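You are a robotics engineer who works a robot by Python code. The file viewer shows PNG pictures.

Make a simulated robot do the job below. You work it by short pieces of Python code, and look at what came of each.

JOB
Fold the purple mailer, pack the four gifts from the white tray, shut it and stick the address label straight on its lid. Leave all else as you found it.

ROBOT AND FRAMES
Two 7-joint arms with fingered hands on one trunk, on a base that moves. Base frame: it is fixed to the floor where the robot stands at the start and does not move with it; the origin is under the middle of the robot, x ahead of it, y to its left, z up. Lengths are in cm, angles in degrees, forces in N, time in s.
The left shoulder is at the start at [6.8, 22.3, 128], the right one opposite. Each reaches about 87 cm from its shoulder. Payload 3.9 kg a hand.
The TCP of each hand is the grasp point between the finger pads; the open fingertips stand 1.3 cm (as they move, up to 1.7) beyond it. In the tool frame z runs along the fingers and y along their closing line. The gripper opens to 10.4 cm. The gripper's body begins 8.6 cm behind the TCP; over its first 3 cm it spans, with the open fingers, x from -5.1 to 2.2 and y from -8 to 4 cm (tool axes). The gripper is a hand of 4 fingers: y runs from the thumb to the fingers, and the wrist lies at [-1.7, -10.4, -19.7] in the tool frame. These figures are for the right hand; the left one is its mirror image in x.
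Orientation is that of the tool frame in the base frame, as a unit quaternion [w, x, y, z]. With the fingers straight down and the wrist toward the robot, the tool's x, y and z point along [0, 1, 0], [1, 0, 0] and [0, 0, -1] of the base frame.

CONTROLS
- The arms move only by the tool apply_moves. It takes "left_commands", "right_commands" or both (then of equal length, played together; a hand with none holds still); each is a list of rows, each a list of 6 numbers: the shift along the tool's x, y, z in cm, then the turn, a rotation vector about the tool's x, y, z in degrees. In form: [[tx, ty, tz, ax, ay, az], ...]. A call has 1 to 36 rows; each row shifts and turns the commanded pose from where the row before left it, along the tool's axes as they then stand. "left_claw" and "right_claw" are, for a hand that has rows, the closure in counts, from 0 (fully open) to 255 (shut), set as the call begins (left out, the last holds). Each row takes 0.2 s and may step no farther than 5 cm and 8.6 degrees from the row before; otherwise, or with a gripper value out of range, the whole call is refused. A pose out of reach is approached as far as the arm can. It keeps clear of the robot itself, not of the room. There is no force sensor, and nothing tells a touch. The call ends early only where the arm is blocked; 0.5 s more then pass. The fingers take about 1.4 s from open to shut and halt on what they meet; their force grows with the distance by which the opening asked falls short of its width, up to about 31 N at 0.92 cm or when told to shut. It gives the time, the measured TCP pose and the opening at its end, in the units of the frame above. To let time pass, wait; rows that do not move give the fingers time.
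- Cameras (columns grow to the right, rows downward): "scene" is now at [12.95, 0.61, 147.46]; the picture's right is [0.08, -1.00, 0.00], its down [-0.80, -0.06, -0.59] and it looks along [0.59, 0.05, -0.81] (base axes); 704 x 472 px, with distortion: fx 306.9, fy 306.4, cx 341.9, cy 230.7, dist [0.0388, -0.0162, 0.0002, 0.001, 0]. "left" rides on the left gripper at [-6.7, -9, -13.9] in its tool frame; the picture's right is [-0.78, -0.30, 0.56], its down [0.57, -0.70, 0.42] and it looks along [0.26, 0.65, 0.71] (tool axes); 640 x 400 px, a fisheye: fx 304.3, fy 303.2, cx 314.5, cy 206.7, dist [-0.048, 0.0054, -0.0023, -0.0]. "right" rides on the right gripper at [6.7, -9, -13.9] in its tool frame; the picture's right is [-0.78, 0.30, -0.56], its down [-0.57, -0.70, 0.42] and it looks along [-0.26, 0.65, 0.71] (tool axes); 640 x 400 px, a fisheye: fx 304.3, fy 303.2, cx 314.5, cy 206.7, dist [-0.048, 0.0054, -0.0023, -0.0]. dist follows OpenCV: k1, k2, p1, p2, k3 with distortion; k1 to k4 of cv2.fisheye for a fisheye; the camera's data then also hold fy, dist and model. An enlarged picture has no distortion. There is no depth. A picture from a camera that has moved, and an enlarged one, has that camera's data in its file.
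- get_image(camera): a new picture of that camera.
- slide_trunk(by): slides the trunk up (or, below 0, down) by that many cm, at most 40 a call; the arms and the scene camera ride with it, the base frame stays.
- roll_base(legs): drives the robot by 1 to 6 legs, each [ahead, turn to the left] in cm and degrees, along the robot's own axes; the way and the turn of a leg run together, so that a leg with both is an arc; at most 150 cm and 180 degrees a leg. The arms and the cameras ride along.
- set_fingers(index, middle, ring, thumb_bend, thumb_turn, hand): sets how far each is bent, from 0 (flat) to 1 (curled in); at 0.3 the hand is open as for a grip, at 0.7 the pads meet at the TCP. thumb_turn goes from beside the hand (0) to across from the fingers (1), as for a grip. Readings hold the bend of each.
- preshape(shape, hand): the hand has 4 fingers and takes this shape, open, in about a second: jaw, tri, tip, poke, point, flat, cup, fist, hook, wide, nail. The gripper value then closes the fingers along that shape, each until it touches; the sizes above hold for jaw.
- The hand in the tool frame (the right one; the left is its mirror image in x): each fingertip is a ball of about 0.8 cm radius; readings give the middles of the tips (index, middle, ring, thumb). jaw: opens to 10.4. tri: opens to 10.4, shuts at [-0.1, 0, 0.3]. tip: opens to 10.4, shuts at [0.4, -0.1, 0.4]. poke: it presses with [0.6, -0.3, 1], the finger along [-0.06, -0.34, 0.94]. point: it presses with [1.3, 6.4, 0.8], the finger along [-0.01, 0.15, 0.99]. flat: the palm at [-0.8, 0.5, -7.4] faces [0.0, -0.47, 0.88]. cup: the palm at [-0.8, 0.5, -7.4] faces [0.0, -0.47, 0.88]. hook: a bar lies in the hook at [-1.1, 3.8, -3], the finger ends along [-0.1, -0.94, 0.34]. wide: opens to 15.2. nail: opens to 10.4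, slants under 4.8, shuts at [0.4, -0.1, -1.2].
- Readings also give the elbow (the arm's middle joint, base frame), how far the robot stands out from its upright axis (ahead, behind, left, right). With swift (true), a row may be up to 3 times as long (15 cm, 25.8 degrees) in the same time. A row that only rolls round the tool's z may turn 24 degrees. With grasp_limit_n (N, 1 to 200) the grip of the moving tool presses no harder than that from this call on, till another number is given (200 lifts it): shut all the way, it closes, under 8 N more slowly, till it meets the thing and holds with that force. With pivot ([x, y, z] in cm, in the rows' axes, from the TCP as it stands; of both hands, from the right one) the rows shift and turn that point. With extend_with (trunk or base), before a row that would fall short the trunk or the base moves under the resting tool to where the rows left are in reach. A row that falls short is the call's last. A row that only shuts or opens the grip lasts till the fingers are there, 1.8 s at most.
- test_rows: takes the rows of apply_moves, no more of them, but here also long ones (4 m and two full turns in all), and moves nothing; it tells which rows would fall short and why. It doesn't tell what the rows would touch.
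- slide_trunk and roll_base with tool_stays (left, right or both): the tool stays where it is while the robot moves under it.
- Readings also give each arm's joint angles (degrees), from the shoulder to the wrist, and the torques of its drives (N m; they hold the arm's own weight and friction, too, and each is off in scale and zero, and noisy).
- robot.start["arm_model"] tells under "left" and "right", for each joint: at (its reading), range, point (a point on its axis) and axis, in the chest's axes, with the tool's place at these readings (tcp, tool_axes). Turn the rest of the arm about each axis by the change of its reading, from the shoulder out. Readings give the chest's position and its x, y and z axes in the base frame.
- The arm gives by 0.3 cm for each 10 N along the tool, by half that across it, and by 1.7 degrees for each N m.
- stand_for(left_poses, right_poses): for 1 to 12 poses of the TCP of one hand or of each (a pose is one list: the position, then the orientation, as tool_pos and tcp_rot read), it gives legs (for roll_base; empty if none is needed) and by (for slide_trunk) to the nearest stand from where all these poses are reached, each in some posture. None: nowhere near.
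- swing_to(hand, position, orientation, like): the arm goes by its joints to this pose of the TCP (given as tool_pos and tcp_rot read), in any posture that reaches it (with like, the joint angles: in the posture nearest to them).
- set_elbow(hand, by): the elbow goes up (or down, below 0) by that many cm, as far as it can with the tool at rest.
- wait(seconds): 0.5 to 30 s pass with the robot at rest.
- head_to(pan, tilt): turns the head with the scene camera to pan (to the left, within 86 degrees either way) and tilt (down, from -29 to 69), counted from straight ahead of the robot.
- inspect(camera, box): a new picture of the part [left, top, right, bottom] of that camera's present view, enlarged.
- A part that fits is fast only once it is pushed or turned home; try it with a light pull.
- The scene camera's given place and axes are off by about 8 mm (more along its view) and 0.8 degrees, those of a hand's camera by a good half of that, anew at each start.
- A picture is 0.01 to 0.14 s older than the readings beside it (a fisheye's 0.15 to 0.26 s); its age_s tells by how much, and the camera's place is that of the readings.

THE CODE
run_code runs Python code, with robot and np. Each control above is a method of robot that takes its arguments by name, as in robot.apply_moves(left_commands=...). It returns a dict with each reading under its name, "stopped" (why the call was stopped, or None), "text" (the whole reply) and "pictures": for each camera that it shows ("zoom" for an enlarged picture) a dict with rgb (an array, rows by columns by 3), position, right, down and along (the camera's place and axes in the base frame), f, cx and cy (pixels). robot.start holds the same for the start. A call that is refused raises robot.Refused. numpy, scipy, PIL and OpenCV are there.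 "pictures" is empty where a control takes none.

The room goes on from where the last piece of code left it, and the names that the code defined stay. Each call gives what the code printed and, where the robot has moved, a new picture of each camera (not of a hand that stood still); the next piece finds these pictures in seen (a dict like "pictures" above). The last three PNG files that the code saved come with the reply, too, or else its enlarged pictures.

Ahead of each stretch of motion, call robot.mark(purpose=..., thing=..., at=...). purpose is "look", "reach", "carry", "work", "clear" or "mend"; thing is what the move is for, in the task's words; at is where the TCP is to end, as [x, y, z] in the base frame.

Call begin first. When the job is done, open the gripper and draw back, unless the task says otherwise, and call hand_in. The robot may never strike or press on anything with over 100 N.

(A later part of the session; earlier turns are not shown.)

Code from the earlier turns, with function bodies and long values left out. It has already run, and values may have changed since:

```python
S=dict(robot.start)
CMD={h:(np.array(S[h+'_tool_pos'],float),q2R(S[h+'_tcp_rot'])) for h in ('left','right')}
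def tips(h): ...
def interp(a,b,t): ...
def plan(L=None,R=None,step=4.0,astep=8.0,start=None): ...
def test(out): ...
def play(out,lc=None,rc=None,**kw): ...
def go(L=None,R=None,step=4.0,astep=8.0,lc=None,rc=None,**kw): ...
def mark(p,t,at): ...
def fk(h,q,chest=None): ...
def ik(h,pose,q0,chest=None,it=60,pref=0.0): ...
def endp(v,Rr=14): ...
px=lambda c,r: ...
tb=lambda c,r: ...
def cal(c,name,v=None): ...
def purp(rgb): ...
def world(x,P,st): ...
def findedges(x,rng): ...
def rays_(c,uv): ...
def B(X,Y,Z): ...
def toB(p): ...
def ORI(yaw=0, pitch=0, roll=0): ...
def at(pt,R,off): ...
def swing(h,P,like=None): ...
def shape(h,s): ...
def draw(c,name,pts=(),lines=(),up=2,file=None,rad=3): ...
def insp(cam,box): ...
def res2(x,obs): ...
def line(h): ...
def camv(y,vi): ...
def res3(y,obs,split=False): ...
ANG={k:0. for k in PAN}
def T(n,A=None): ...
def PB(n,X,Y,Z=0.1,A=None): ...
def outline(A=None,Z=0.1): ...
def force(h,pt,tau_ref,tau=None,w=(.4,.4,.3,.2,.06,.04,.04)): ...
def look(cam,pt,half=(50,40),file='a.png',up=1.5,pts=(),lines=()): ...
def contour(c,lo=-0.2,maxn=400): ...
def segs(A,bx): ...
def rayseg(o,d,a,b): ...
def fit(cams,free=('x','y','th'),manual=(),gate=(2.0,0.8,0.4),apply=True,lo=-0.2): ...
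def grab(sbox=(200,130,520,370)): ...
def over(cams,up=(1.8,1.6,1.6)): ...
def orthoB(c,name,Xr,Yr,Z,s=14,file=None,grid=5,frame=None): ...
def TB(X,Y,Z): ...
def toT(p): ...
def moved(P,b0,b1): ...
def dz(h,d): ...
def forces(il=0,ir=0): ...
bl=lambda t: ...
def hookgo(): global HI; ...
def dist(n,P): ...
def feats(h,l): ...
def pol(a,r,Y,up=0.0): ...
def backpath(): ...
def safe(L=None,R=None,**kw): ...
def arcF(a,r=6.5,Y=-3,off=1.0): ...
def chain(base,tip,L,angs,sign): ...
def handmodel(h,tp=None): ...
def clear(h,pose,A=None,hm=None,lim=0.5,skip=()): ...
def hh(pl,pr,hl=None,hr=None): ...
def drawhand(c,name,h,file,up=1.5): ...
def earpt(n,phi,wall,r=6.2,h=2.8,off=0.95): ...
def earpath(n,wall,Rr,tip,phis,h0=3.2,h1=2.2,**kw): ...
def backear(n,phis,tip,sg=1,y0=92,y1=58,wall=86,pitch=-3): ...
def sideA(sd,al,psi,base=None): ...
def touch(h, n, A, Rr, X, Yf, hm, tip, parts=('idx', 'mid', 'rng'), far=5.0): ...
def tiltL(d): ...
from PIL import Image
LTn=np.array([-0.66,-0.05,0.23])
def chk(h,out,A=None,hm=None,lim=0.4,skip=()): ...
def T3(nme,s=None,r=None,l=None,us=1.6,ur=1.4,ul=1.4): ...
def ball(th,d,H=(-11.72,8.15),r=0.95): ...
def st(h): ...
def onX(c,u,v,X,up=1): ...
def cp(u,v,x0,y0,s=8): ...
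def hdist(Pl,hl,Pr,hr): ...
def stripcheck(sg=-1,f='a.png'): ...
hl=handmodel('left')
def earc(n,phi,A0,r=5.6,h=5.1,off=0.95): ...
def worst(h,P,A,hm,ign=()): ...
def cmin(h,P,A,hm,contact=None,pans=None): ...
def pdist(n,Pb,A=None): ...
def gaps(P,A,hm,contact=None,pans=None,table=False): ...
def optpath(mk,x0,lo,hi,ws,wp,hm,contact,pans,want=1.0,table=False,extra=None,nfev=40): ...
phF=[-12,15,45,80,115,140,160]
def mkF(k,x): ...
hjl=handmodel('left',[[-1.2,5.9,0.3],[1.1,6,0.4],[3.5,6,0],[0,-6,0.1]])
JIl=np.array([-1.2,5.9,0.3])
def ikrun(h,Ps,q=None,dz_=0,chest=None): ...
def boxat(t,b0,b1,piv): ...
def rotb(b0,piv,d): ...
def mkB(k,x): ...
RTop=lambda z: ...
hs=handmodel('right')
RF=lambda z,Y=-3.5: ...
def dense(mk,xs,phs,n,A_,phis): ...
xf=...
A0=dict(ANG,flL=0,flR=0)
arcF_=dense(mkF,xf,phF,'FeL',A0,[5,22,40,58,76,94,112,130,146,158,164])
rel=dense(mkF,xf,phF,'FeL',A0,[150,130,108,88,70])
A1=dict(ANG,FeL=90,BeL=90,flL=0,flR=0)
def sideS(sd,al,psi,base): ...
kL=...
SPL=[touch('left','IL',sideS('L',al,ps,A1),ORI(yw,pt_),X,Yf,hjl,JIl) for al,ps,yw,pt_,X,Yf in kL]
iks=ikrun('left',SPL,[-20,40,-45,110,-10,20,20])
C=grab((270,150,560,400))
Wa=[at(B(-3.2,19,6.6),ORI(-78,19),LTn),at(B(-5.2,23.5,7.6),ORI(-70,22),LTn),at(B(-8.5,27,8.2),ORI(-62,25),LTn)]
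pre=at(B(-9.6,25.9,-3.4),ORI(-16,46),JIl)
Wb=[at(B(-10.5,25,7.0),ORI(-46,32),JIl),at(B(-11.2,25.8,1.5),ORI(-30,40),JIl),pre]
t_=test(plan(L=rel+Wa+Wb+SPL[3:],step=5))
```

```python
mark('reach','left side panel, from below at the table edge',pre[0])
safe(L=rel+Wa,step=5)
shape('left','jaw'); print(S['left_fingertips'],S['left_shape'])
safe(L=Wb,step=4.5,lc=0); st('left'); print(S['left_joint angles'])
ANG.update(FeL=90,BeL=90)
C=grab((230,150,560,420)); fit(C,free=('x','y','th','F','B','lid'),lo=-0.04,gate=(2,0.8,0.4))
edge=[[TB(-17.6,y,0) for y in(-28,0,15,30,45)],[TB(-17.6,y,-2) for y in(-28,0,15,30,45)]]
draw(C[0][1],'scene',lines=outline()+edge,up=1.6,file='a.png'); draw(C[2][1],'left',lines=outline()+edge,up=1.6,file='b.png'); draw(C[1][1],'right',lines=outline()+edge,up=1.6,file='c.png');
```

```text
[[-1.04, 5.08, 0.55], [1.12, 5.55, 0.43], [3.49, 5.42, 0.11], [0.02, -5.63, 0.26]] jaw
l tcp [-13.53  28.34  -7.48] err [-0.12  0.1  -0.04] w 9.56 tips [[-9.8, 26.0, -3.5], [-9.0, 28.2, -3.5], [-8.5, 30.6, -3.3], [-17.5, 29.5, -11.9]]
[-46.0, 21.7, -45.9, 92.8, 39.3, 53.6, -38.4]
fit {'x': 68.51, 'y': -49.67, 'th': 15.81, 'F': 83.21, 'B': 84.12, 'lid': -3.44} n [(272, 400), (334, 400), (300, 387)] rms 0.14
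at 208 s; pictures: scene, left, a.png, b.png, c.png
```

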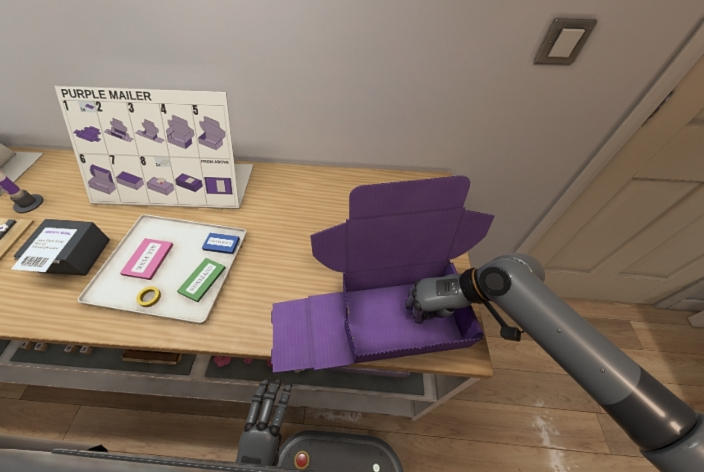

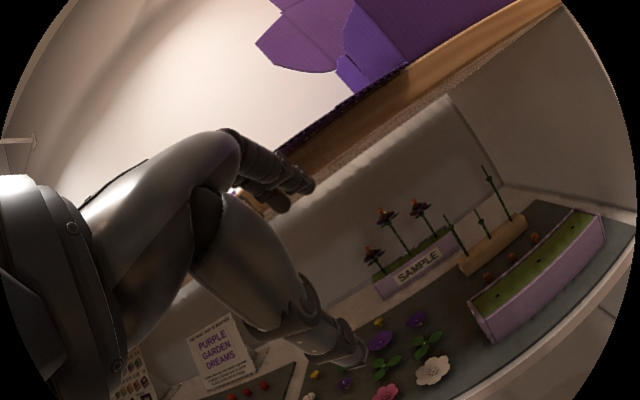

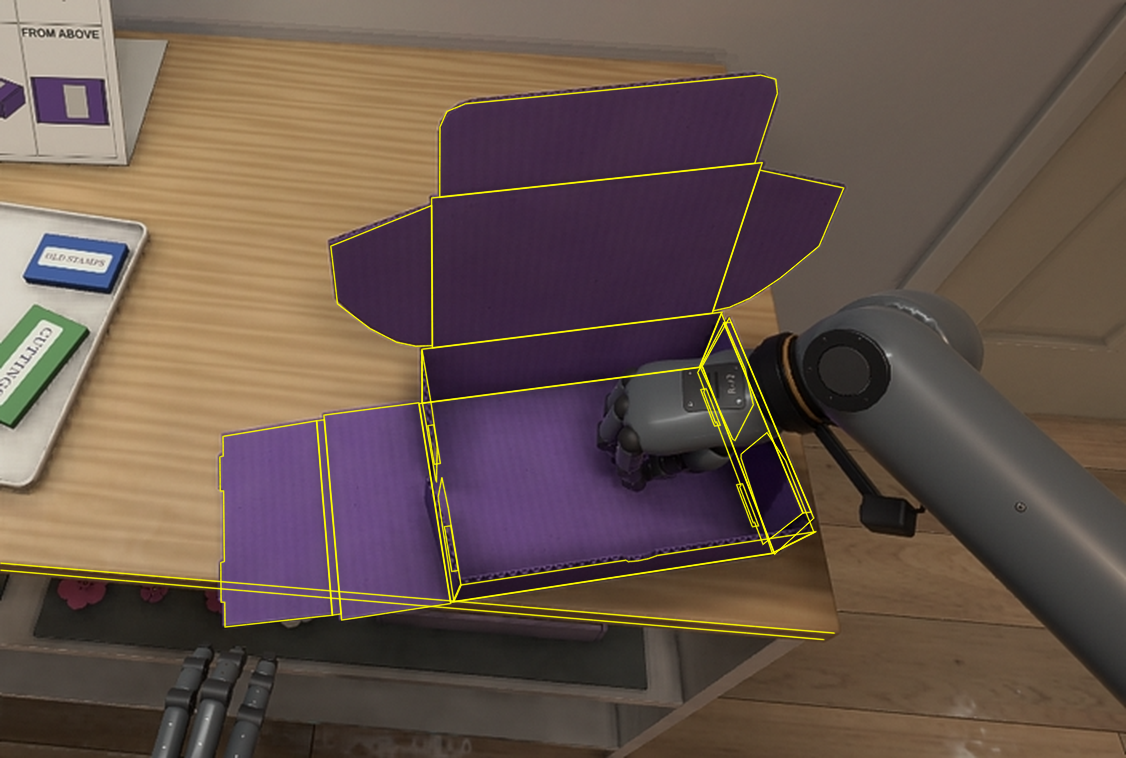

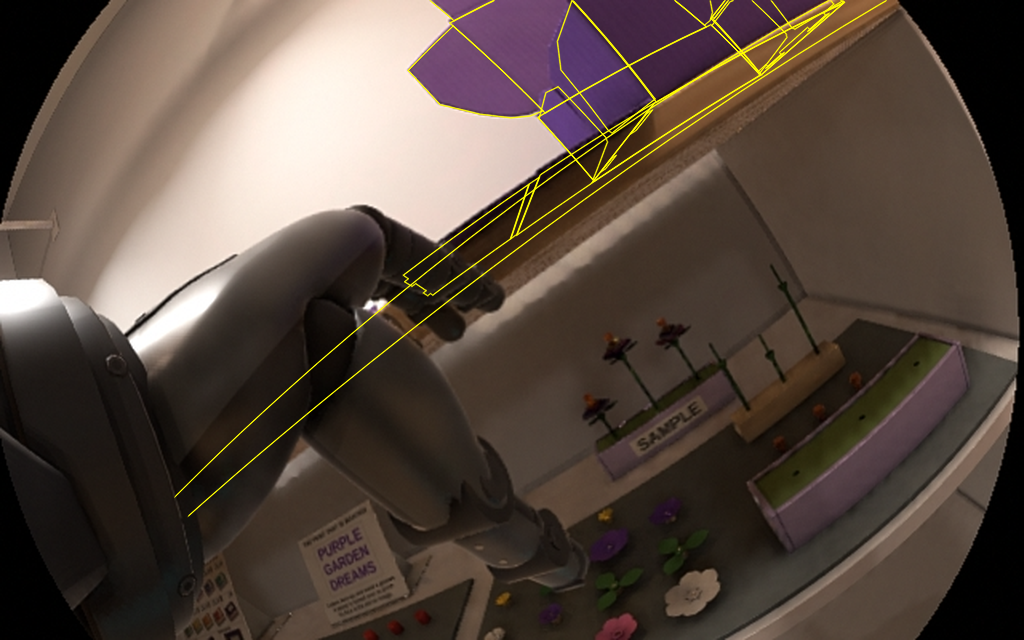

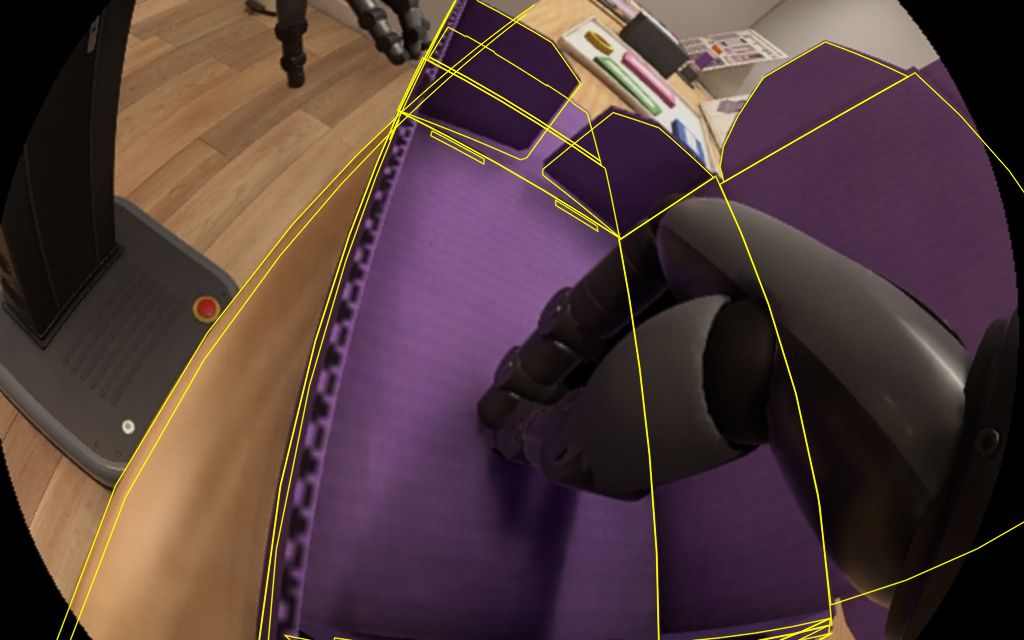

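```python
A1=dict(ANG,FeL=90,BeL=90,flL=0,flR=0); hjl=handmodel('left'); JIl=np.array(S['left_fingertips'][0]); print(JIl)
kL=[(0,0,-14,46,-6.75,25.2),(7,1,-14,45,-6.75,25.3),(13,2,-20,43,-6.4,25.5),(20,4,-33,41,-5.5,25.8),(30,6,-49,38,-4.6,26.1),(43,10,-65,34,-3.8,26.3),(57,14,-78,29,-3.2,26.4),(73,19,-86,24,-2.8,26.5),(87,25,-90,18,-2.6,26.6),(90,45,-90,11,-2.6,26.5),(89,66,-90,5,-2.6,26.3),(88,86,-90,0,-2.6,26.0)]
SPL=[touch('left','IL',sideS('L',al,ps,A1),ORI(yw,pt_),X,Yf,hjl,JIl) for al,ps,yw,pt_,X,Yf in kL]
for k,P in list(zip(kL,SPL))[:6]: print(k,'tip',np.round(toB(P[0]+P[1]@JIl),1),clear('left',P,sideS('L',k[0],k[1],A1),hjl,0.9))
under=(SPL[0][0]-[0,0,0.9],SPL[0][1]); chk('left',plan(L=[under],step=0.8),A1,hjl,0.6)
```

```text
[-1.25  5.85  0.31]
(0, 0, -14, 46, -6.75, 25.2) tip [-6.7 25.2 -2.5] {'IL:idx2': 0.5, 'IL:idx3': 0.6, 'IL:mid2': -0.0, 'IL:mid3': 0.4, 'table:mid3': 0.8}
(7, 1, -14, 45, -6.75, 25.3) tip [-6.8 25.5 -0.4] {'IL:idx2': 0.2, 'IL:idx3': 0.3, 'IL:mid1': 0.9, 'IL:mid2': -0.0, 'IL:mid3': 0.4, 'table:mid3': 0.9}
(13, 2, -20, 43, -6.4, 25.5) tip [-6.4 25.7  1.1] {'IL:idx2': 0.1, 'IL:idx3': 0.2, 'IL:mid1': 0.4, 'IL:mid2': 0.0, 'IL:mid3': 0.7, 'table:mid3': 0.7, 'table:rng3': 0.8}
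(20, 4, -33, 41, -5.5, 25.8) tip [-5.5 25.9  2.7] {'IL:idx1': 0.1, 'IL:idx2': 0.0, 'IL:idx3': 0.7}
(30, 6, -49, 38, -4.6, 26.1) tip [-4.6 25.   6. ] {'IL:idx1': 0.4, 'IL:idx2': -0.0, 'IL:idx3': 0.3, 'IL:mid2': 0.9}
(43, 10, -65, 34, -3.8, 26.3) tip [-3.8 22.7  9.6] {'IL:idx2': 0.0, 'IL:idx3': 0.0, 'IL:mid2': 0.6, 'IL:mid3': 0.6}
at 208 s; pictures: none, as the robot has not moved
```

```python
mark('work','left side wall of the purple mailer',SPL[-1][0])
safe(L=[under]+SPL[:5],step=2.2); st('left'); st('right')
ANG.update(sideS('L',30,6,ANG))
C=grab((230,150,560,420)); fit(C,free=('x','y','th','OL','SL'),lo=-0.04,gate=(2,0.8,0.4)); over(C)
```

```text
l tcp [-6.92 29.35  2.67] err [-0.11 -0.1   0.03] w 9.63 tips [[-4.7, 24.9, 6.0], [-2.8, 26.3, 6.2], [-1.1, 28.1, 6.2], [-10.0, 32.9, -1.1]]
r tcp [-0.97 -3.97  1.58] err [0.18 0.13 0.8 ] w 0.01 tips [[-1.5, -3.3, 1.2], [0.2, -3.9, 1.2], [2.0, -4.4, 1.5], [-0.8, -4.1, 1.4]]
fit {'x': 68.44, 'y': -49.61, 'th': 15.67, 'OL': 25.92, 'SL': 9.03} n [(273, 400), (351, 400), (305, 400)] rms 0.15
at 211 s; pictures: scene, left, a.png, b.png, c.png
```

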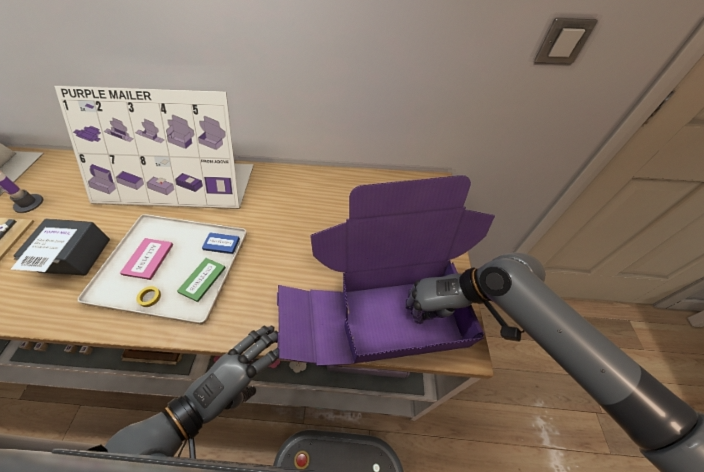

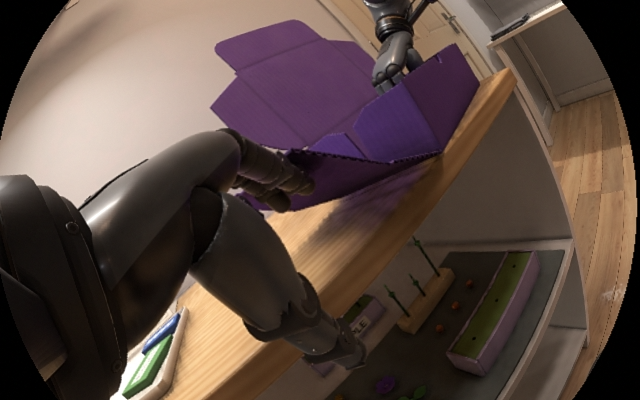

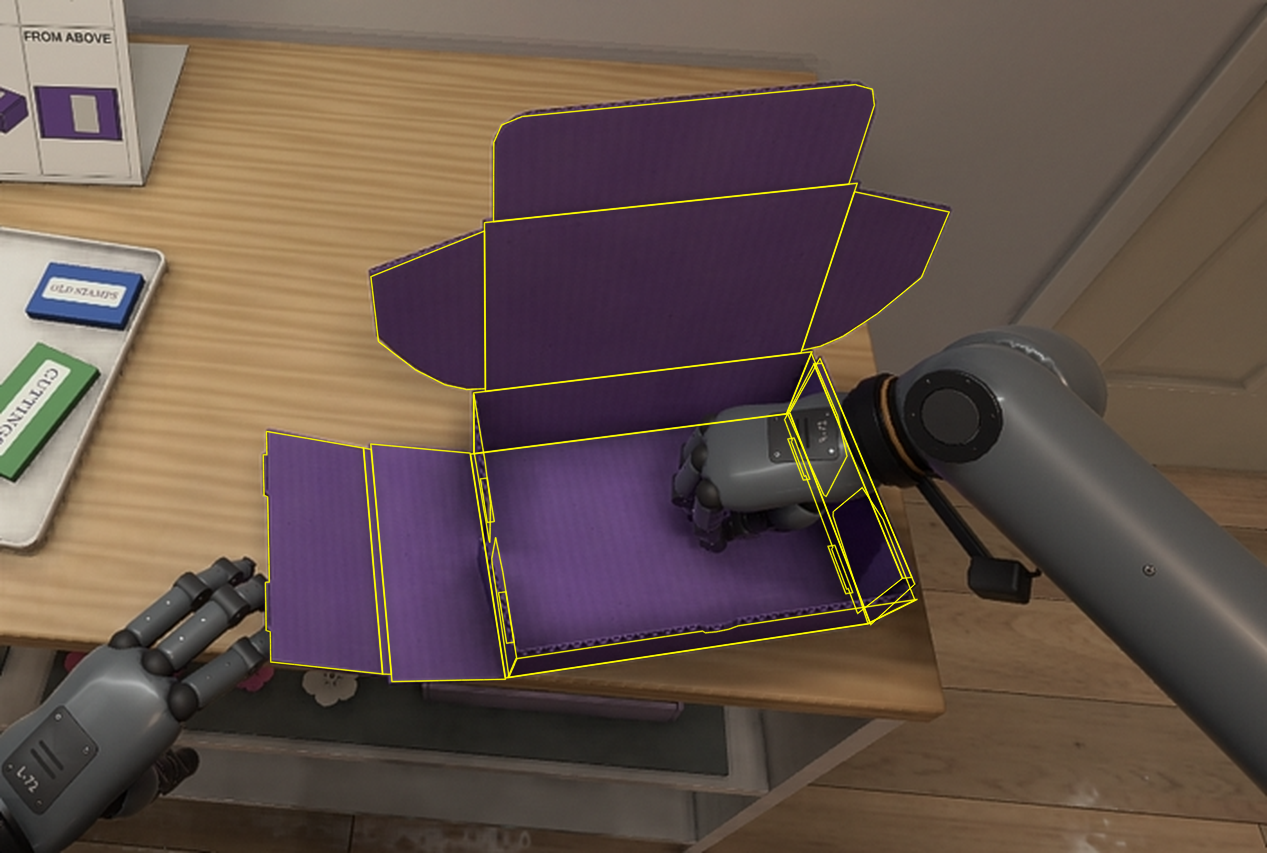

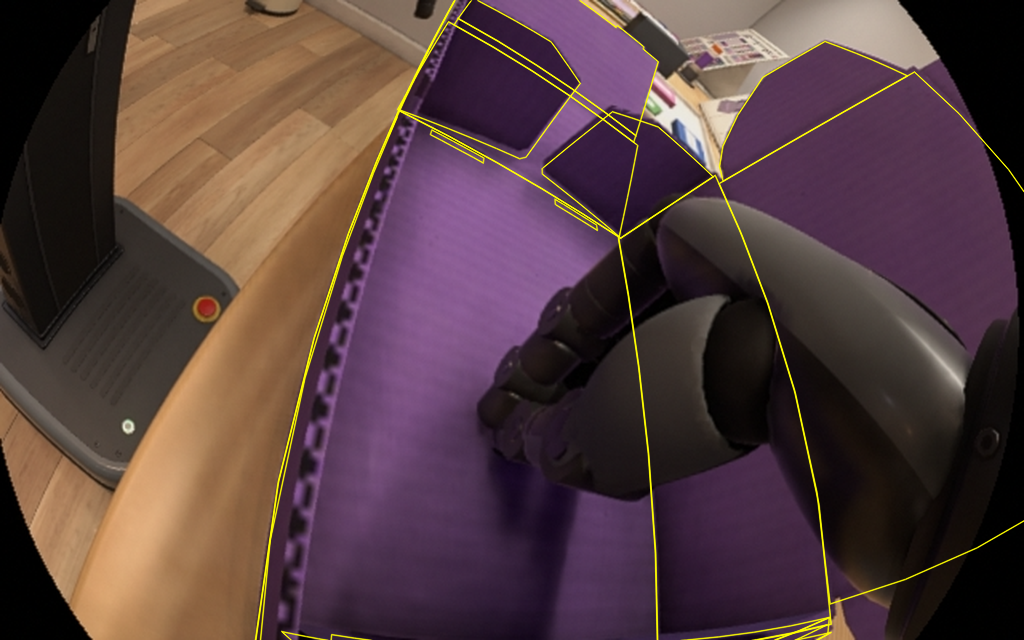

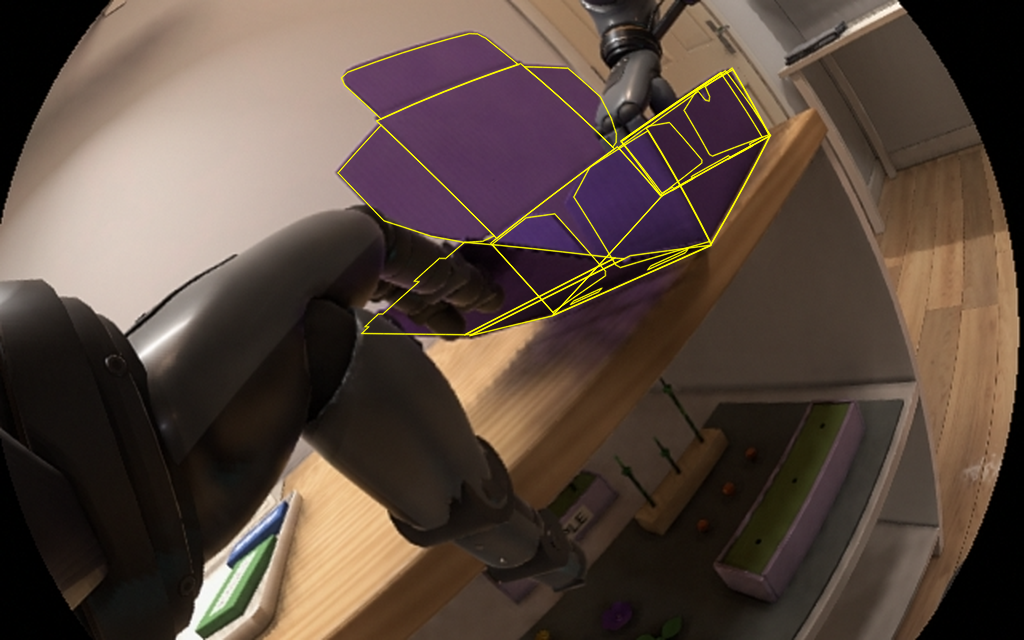

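```python
safe(L=SPL[5:9],step=2.6); st('left'); print(S['left_joint angles'])
ANG.update(sideS('L',87,25,ANG))
C=grab((230,150,560,420)); over(C)
```

```text
l tcp [-1.35 16.98 12.89] err [-0.   -0.06  0.08] w 9.56 tips [[-2.5, 11.3, 14.5], [-0.2, 11.3, 14.3], [2.2, 11.3, 14.6], [-1.3, 22.7, 10.9]]
[43.0, 78.1, -88.3, 137.7, 39.9, -9.5, 9.4]
at 216 s; pictures: scene, left, a.png, b.png, c.png
```

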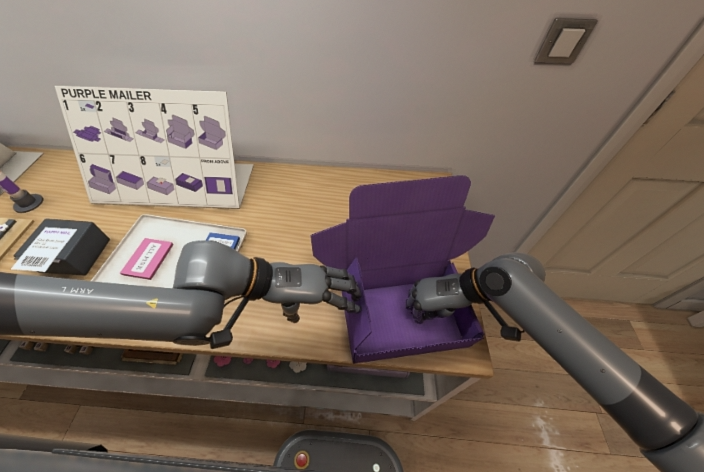

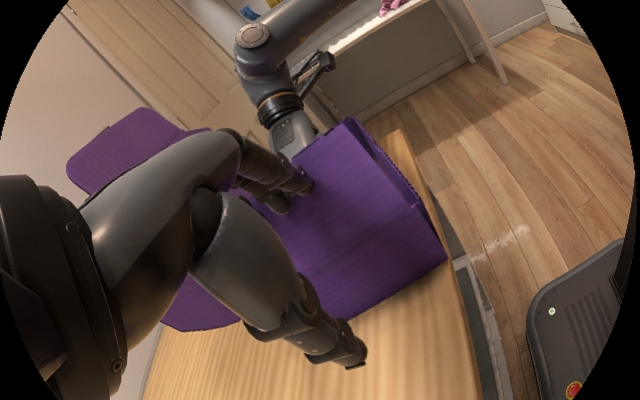

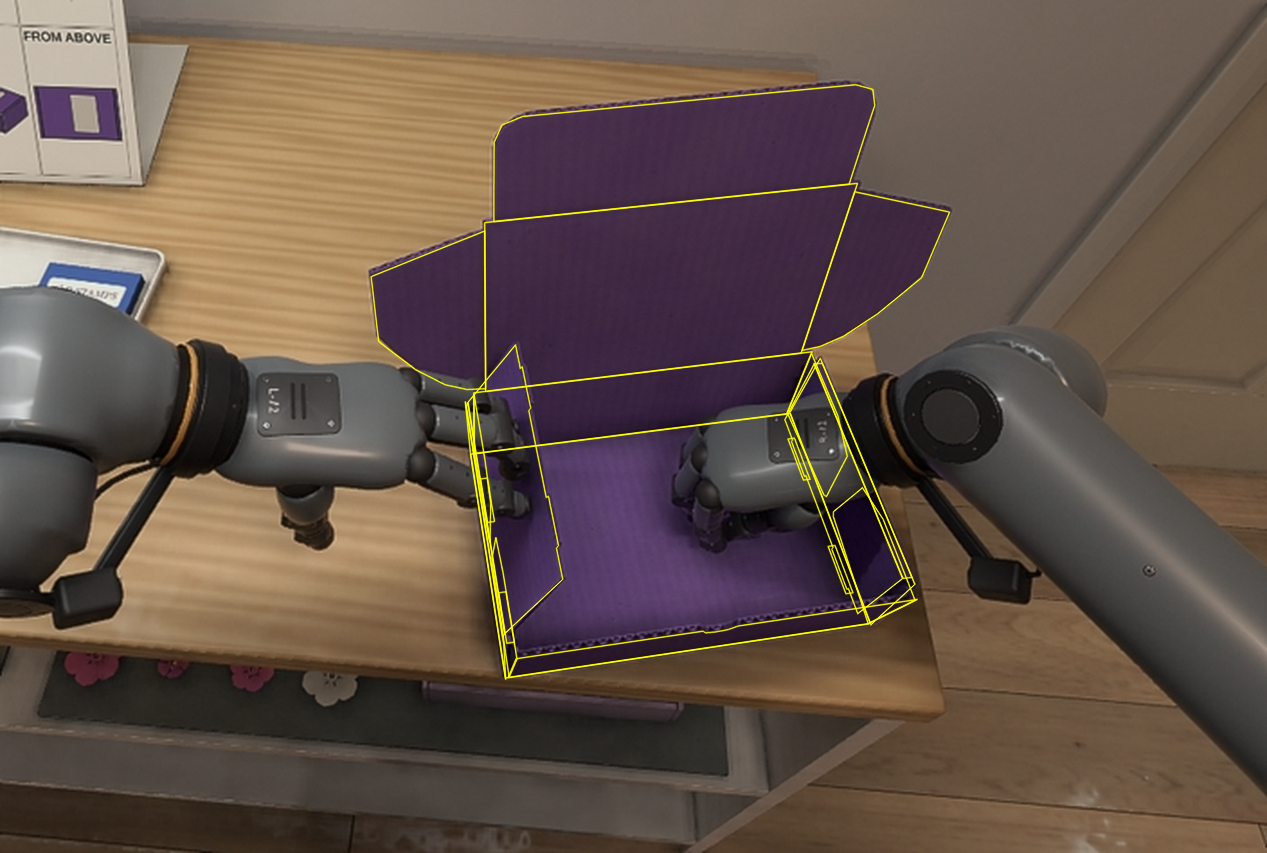

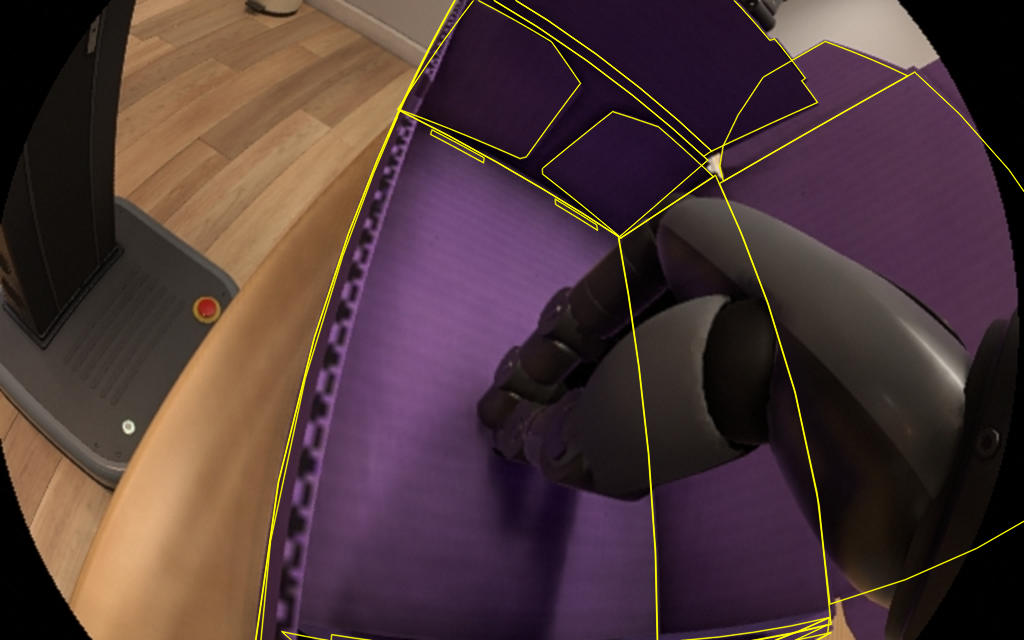

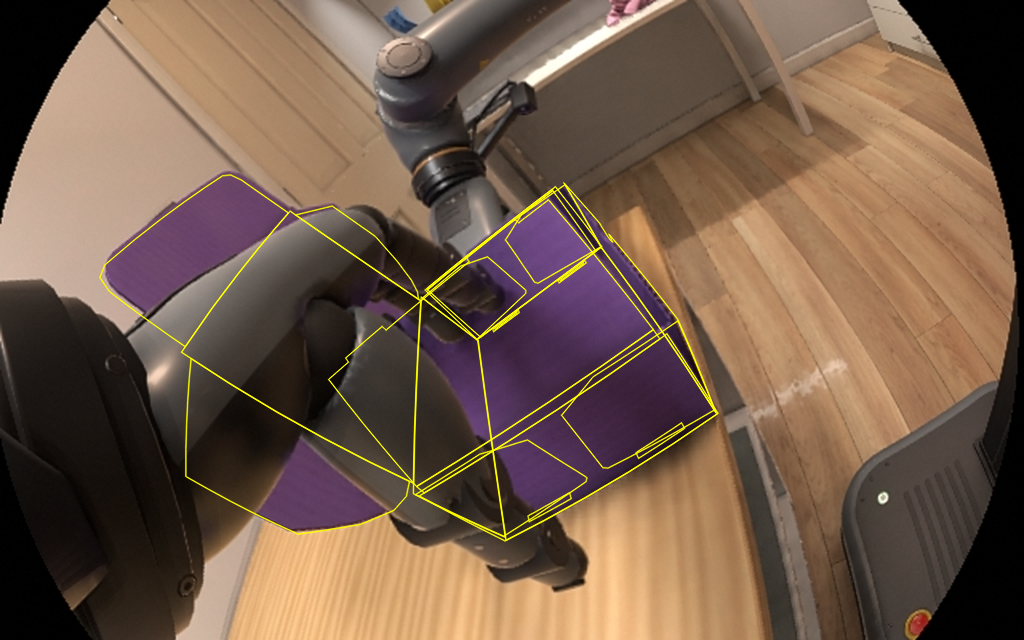

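```python
safe(L=SPL[9:12],step=1.7); st('left'); print(S['left_joint angles'])
ANG.update(sideS('L',88,86,ANG))
look('right',B(0,12,5),(110,80),'b.png',1.5,lines=outline()); look('scene',B(-2,10,6),(55,50),'a.png',1.5); look('left',B(-6,11,7),(70,60),'c.png',1.1);
```

```text
l tcp [-1.51 12.96 10.41] err [-0.17 -0.03  0.03] w 9.51 tips [[-2.7, 7.5, 10.0], [-0.4, 6.7, 10.1], [2.1, 7.0, 10.3], [-1.5, 19.0, 10.3]]
[47.7, 60.0, -84.8, 132.9, 42.0, -39.5, 15.8]
at 221 s; pictures: scene, left, b.png, a.png, c.png
```

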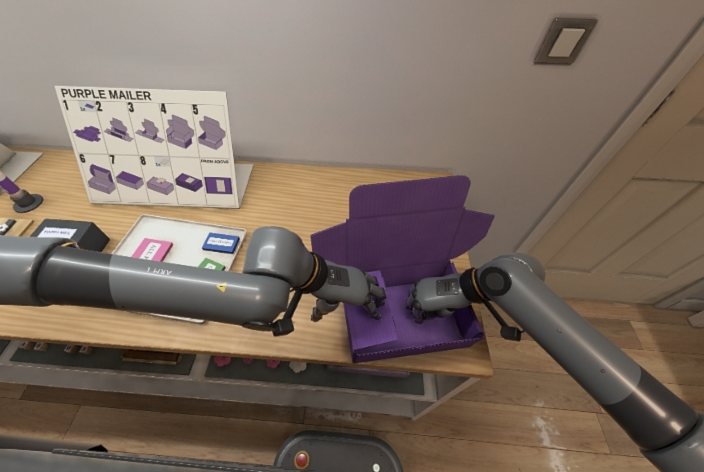

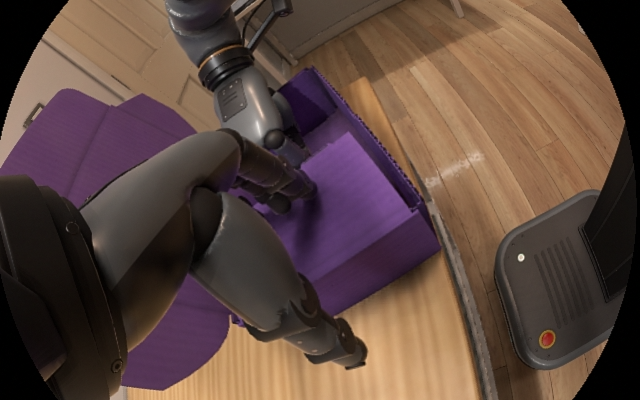

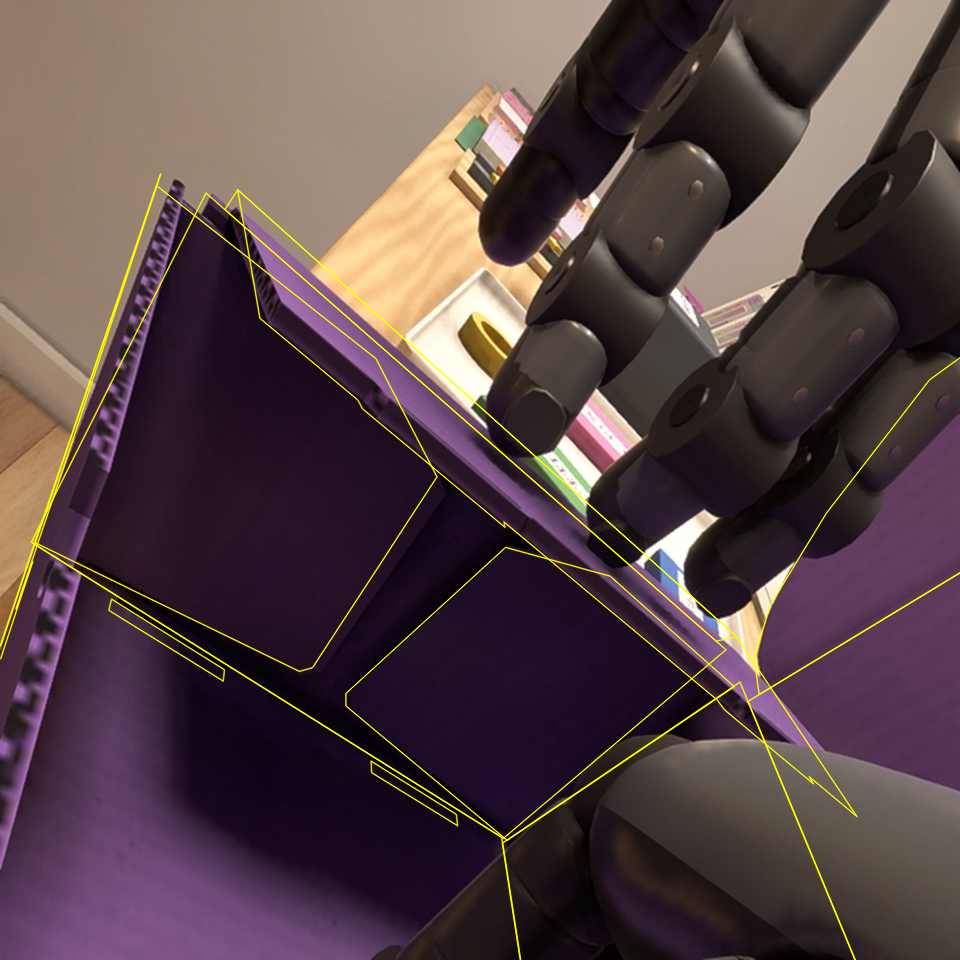

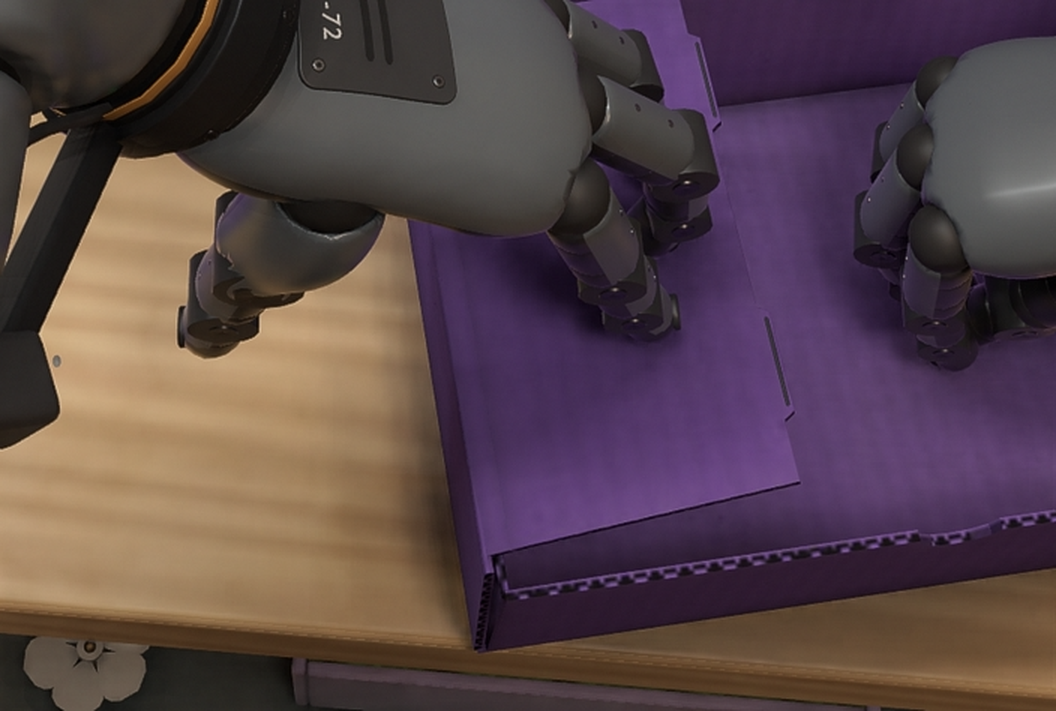

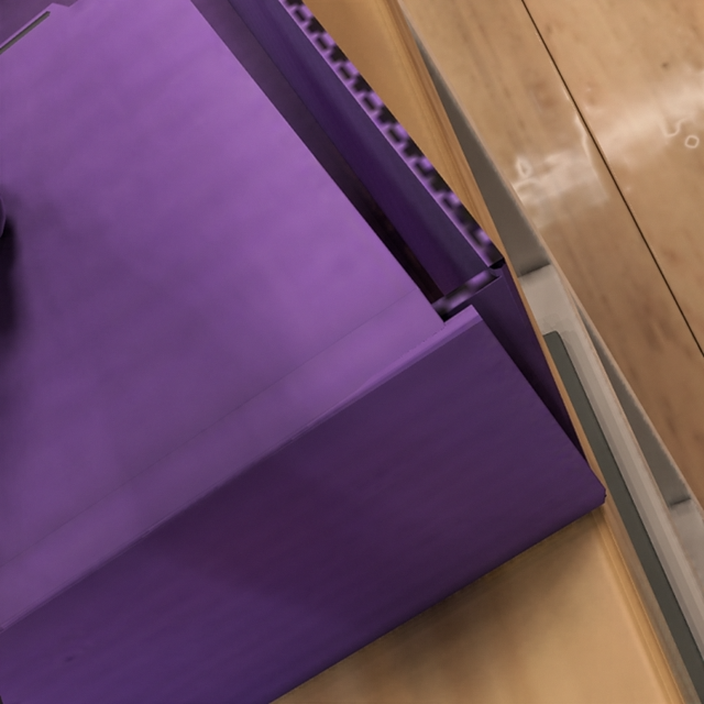

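```python
LS=ORI(-90,0); X0=-1.35
mark('work','left inner wall of the purple mailer',B(X0,12.1,3.6))
safe(L=[(B(X0,12.95,8.2),LS),(B(X0,12.95,6.6),LS)],step=1.0); st('left')
safe(L=[(B(X0,12.35,5.9),LS)],step=0.25,lc=170,grasp_limit_n=20); st('left'); print(S['left_bend'],S['left_fingertips'])
look('right',B(0,12,5),(110,80),'b.png',1.3,lines=()); look('scene',B(-2,10,6),(55,50),'a.png',1.3); look('left',B(-6,11,7),(70,60),'c.png',1.0);
```

```text
l tcp [-1.49 12.81  6.73] err [-0.14 -0.14  0.13] w 9.44 tips [[-2.7, 7.0, 6.5], [-0.4, 7.0, 6.3], [2.1, 6.9, 6.7], [-1.5, 18.8, 6.6]]
l tcp [-1.47 12.06  5.91] err [-0.12 -0.29  0.01] w 6.48 tips [[-2.6, 7.4, 5.5], [-0.4, 7.1, 5.6], [1.8, 7.8, 6.0], [-1.5, 15.0, 5.6]]
[0.4, 0.38, 0.43, 0.51, 1.0] [[-1.09, 4.69, 0.39], [1.1, 5.0, 0.34], [3.26, 4.25, -0.08], [-0.05, -2.92, 0.31]]
at 226 s; pictures: scene, left, b.png, a.png, c.png
```

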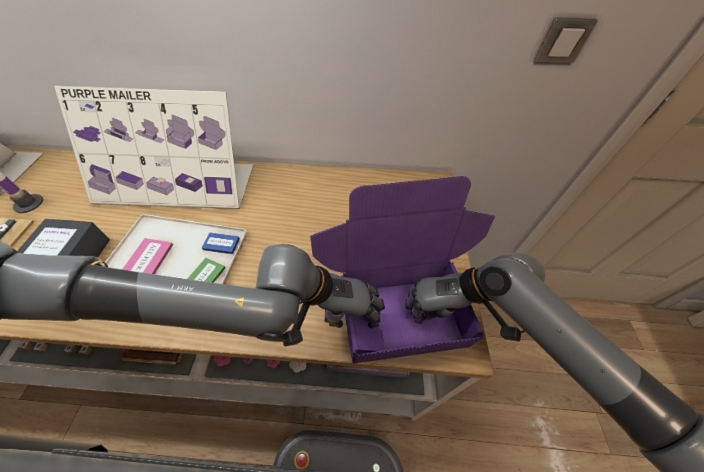

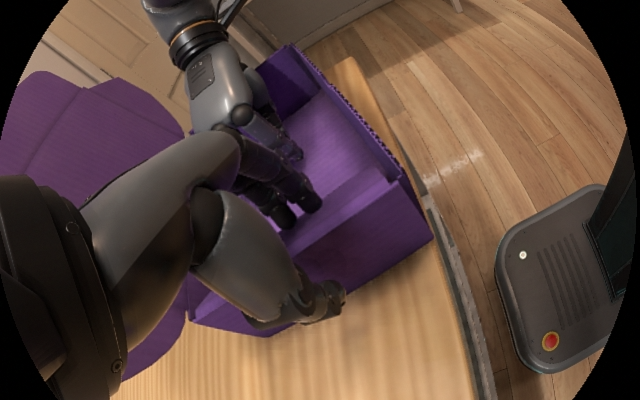

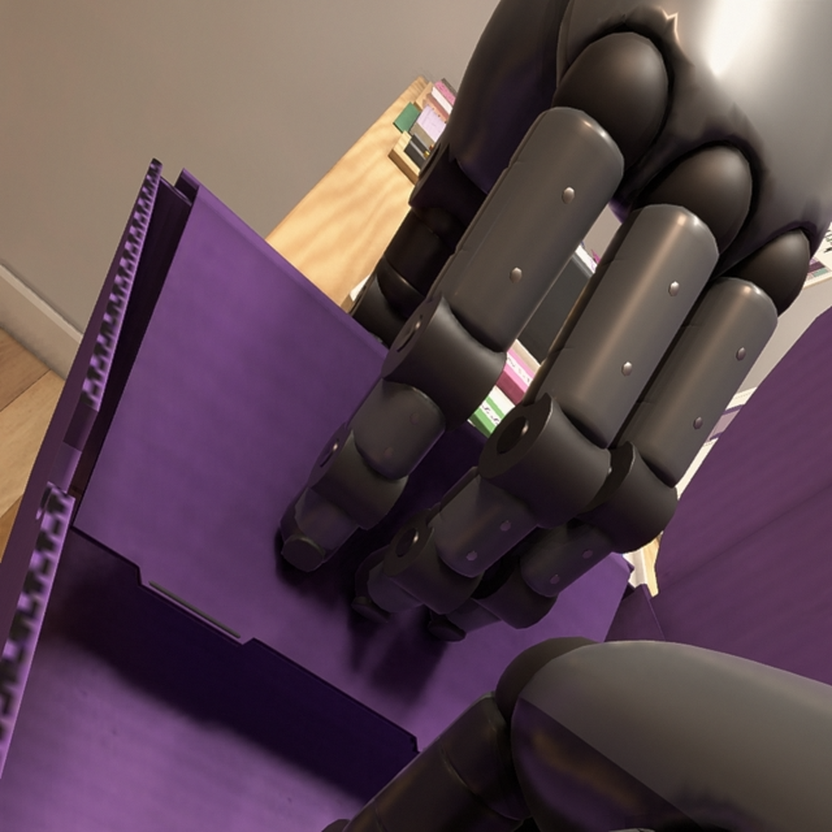

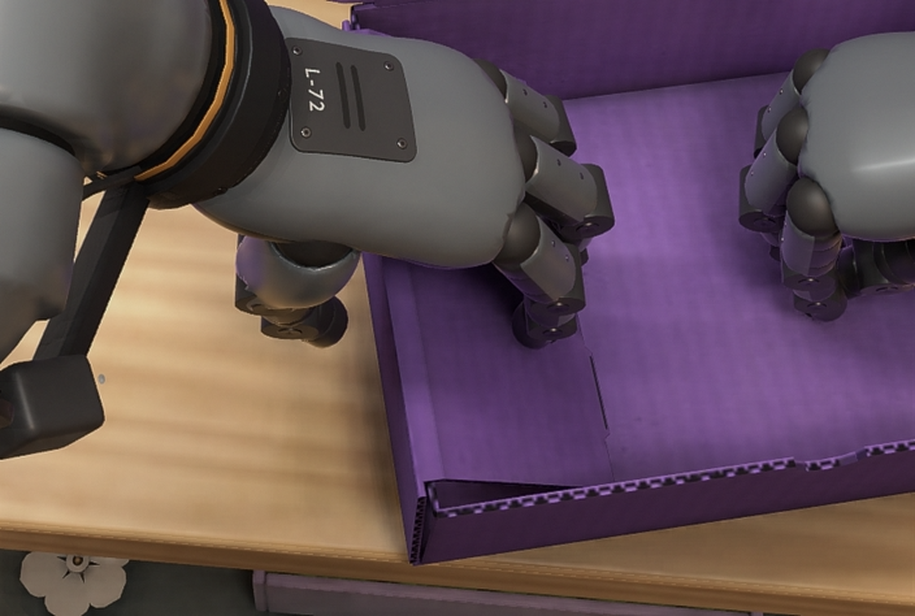

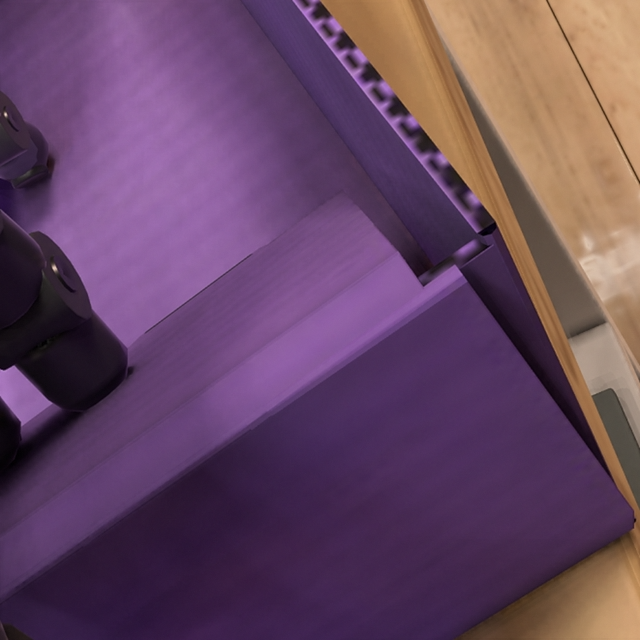

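```python
Pa=(B(X0,12.15,4.5),LS); Pb_=(B(X0,12.1,4.05),LS)
safe(L=[interp(CMD['left'],Pa,t) for t in(0.15,0.35,0.6,0.8,1)]+[interp(Pa,Pb_,t) for t in(0.35,0.7,1)],lc=255,grasp_limit_n=25); st('left'); print(S['left_bend'],S['left_fingertips'])
look('right',B(-3,12,4),(70,60),'b.png',1.3,lines=()); look('scene',B(-4,11,4),(30,28),'a.png',1.3); look('left',B(-6,11,7),(70,60),'c.png',1.0);
```

```text
l tcp [-1.49 11.92  4.01] err [-0.14 -0.18 -0.04] w 4.35 tips [[-2.5, 8.6, 3.6], [-0.3, 8.3, 3.6], [1.9, 7.7, 4.1], [-1.5, 13.6, 3.9]]
[0.51, 0.48, 0.44, 0.6, 1.0] [[-0.99, 3.31, 0.42], [1.15, 3.64, 0.41], [3.35, 4.17, -0.03], [-0.02, -1.66, 0.12]]
at 231 s; pictures: scene, left, b.png, a.png, c.png
```

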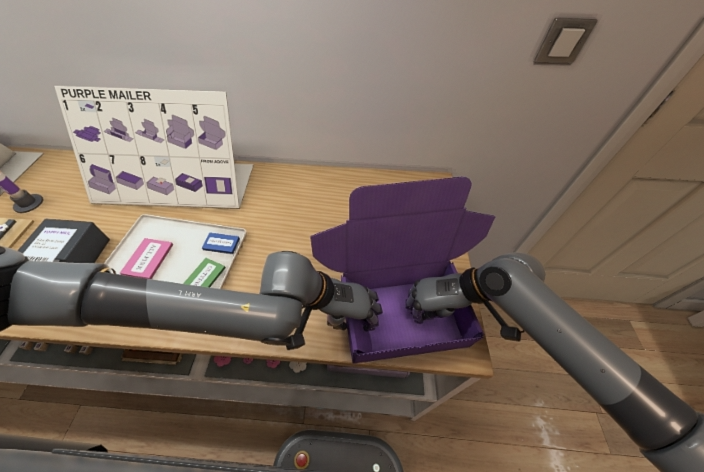

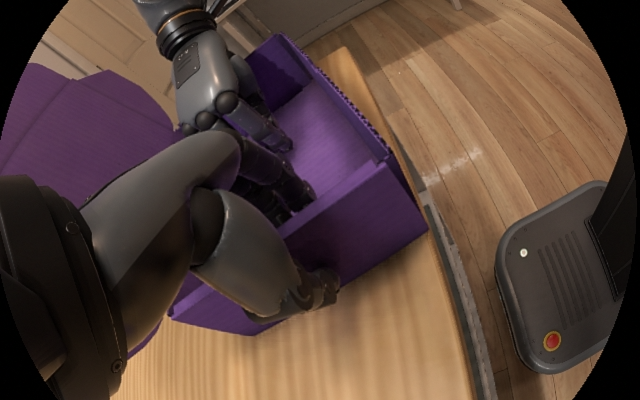

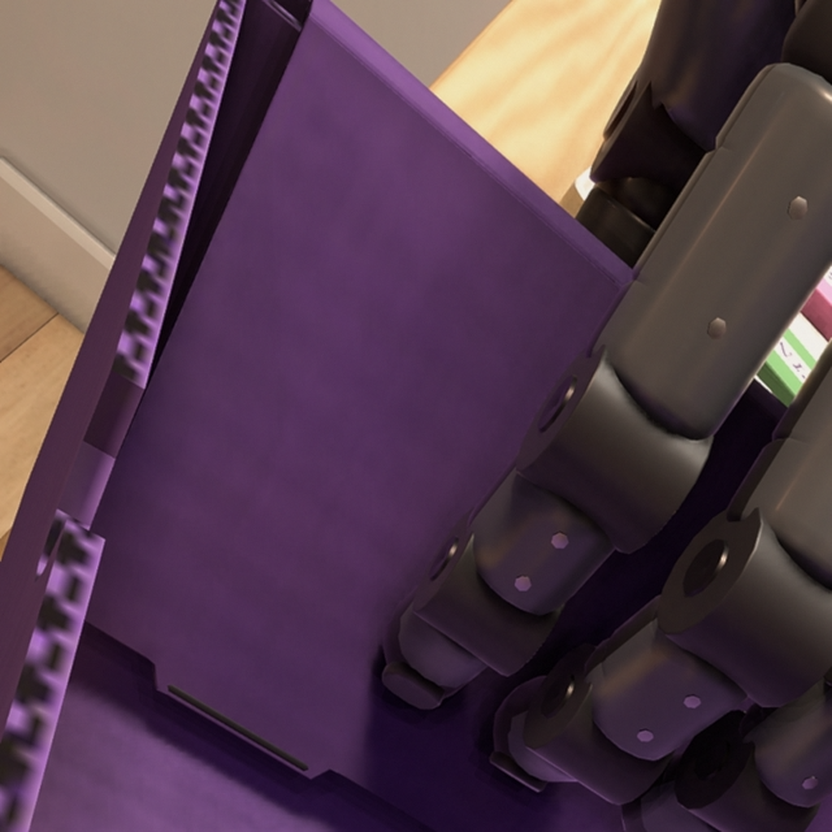

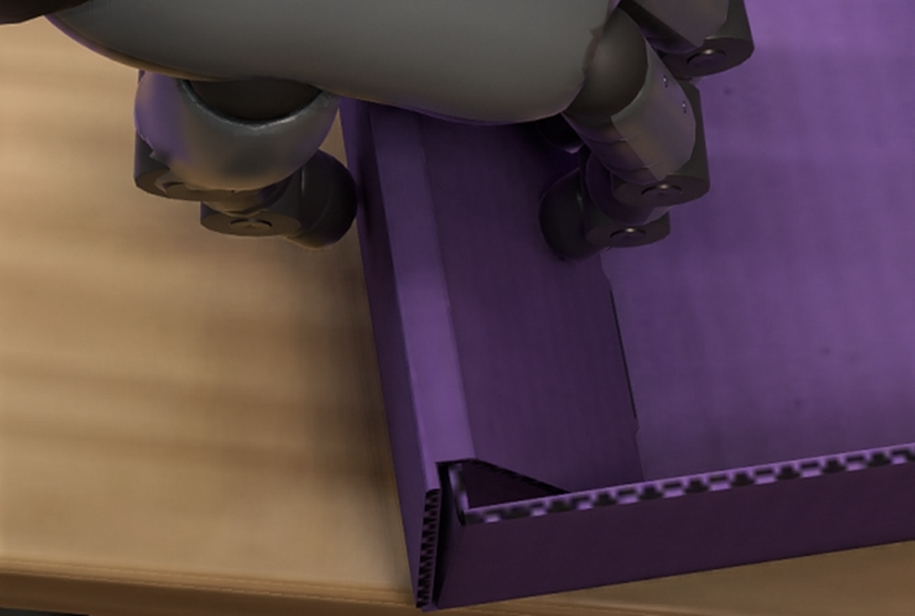

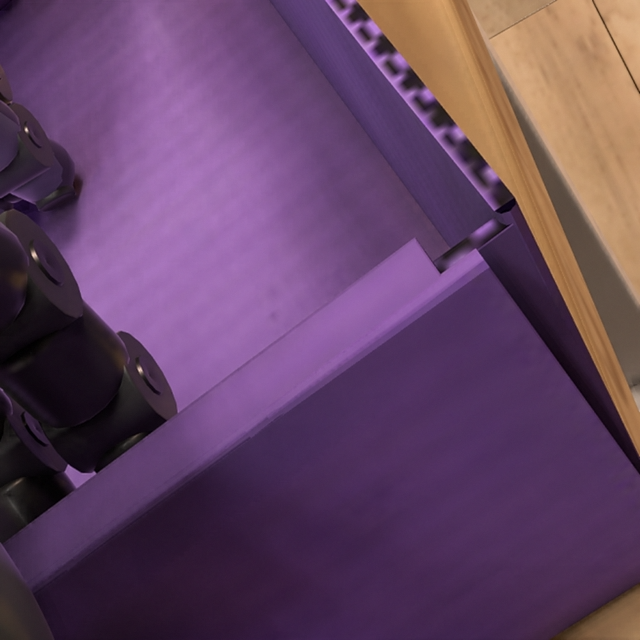

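```python
Pc=CMD['left']
safe(L=[Pc]*3,lc=255,grasp_limit_n=30); st('left'); print(S['left_bend'],S['left_fingertips'],S['clock'])
look('right',B(-3,12,4),(70,60),'b.png',1.3,lines=()); look('scene',B(-4,11,4),(30,28),'a.png',1.3);
```

```text
l tcp [-1.5  11.91  4.  ] err [-0.15 -0.19 -0.05] w 3.9 tips [[-2.5, 8.7, 3.6], [-0.4, 8.5, 3.7], [1.9, 7.7, 4.1], [-1.5, 13.4, 3.9]]
[0.52, 0.5, 0.44, 0.62, 1.0] [[-1.04, 3.21, 0.38], [1.11, 3.4, 0.36], [3.35, 4.17, -0.03], [0.0, -1.53, 0.1]] 232.1
at 232 s; pictures: scene, b.png, a.png
```

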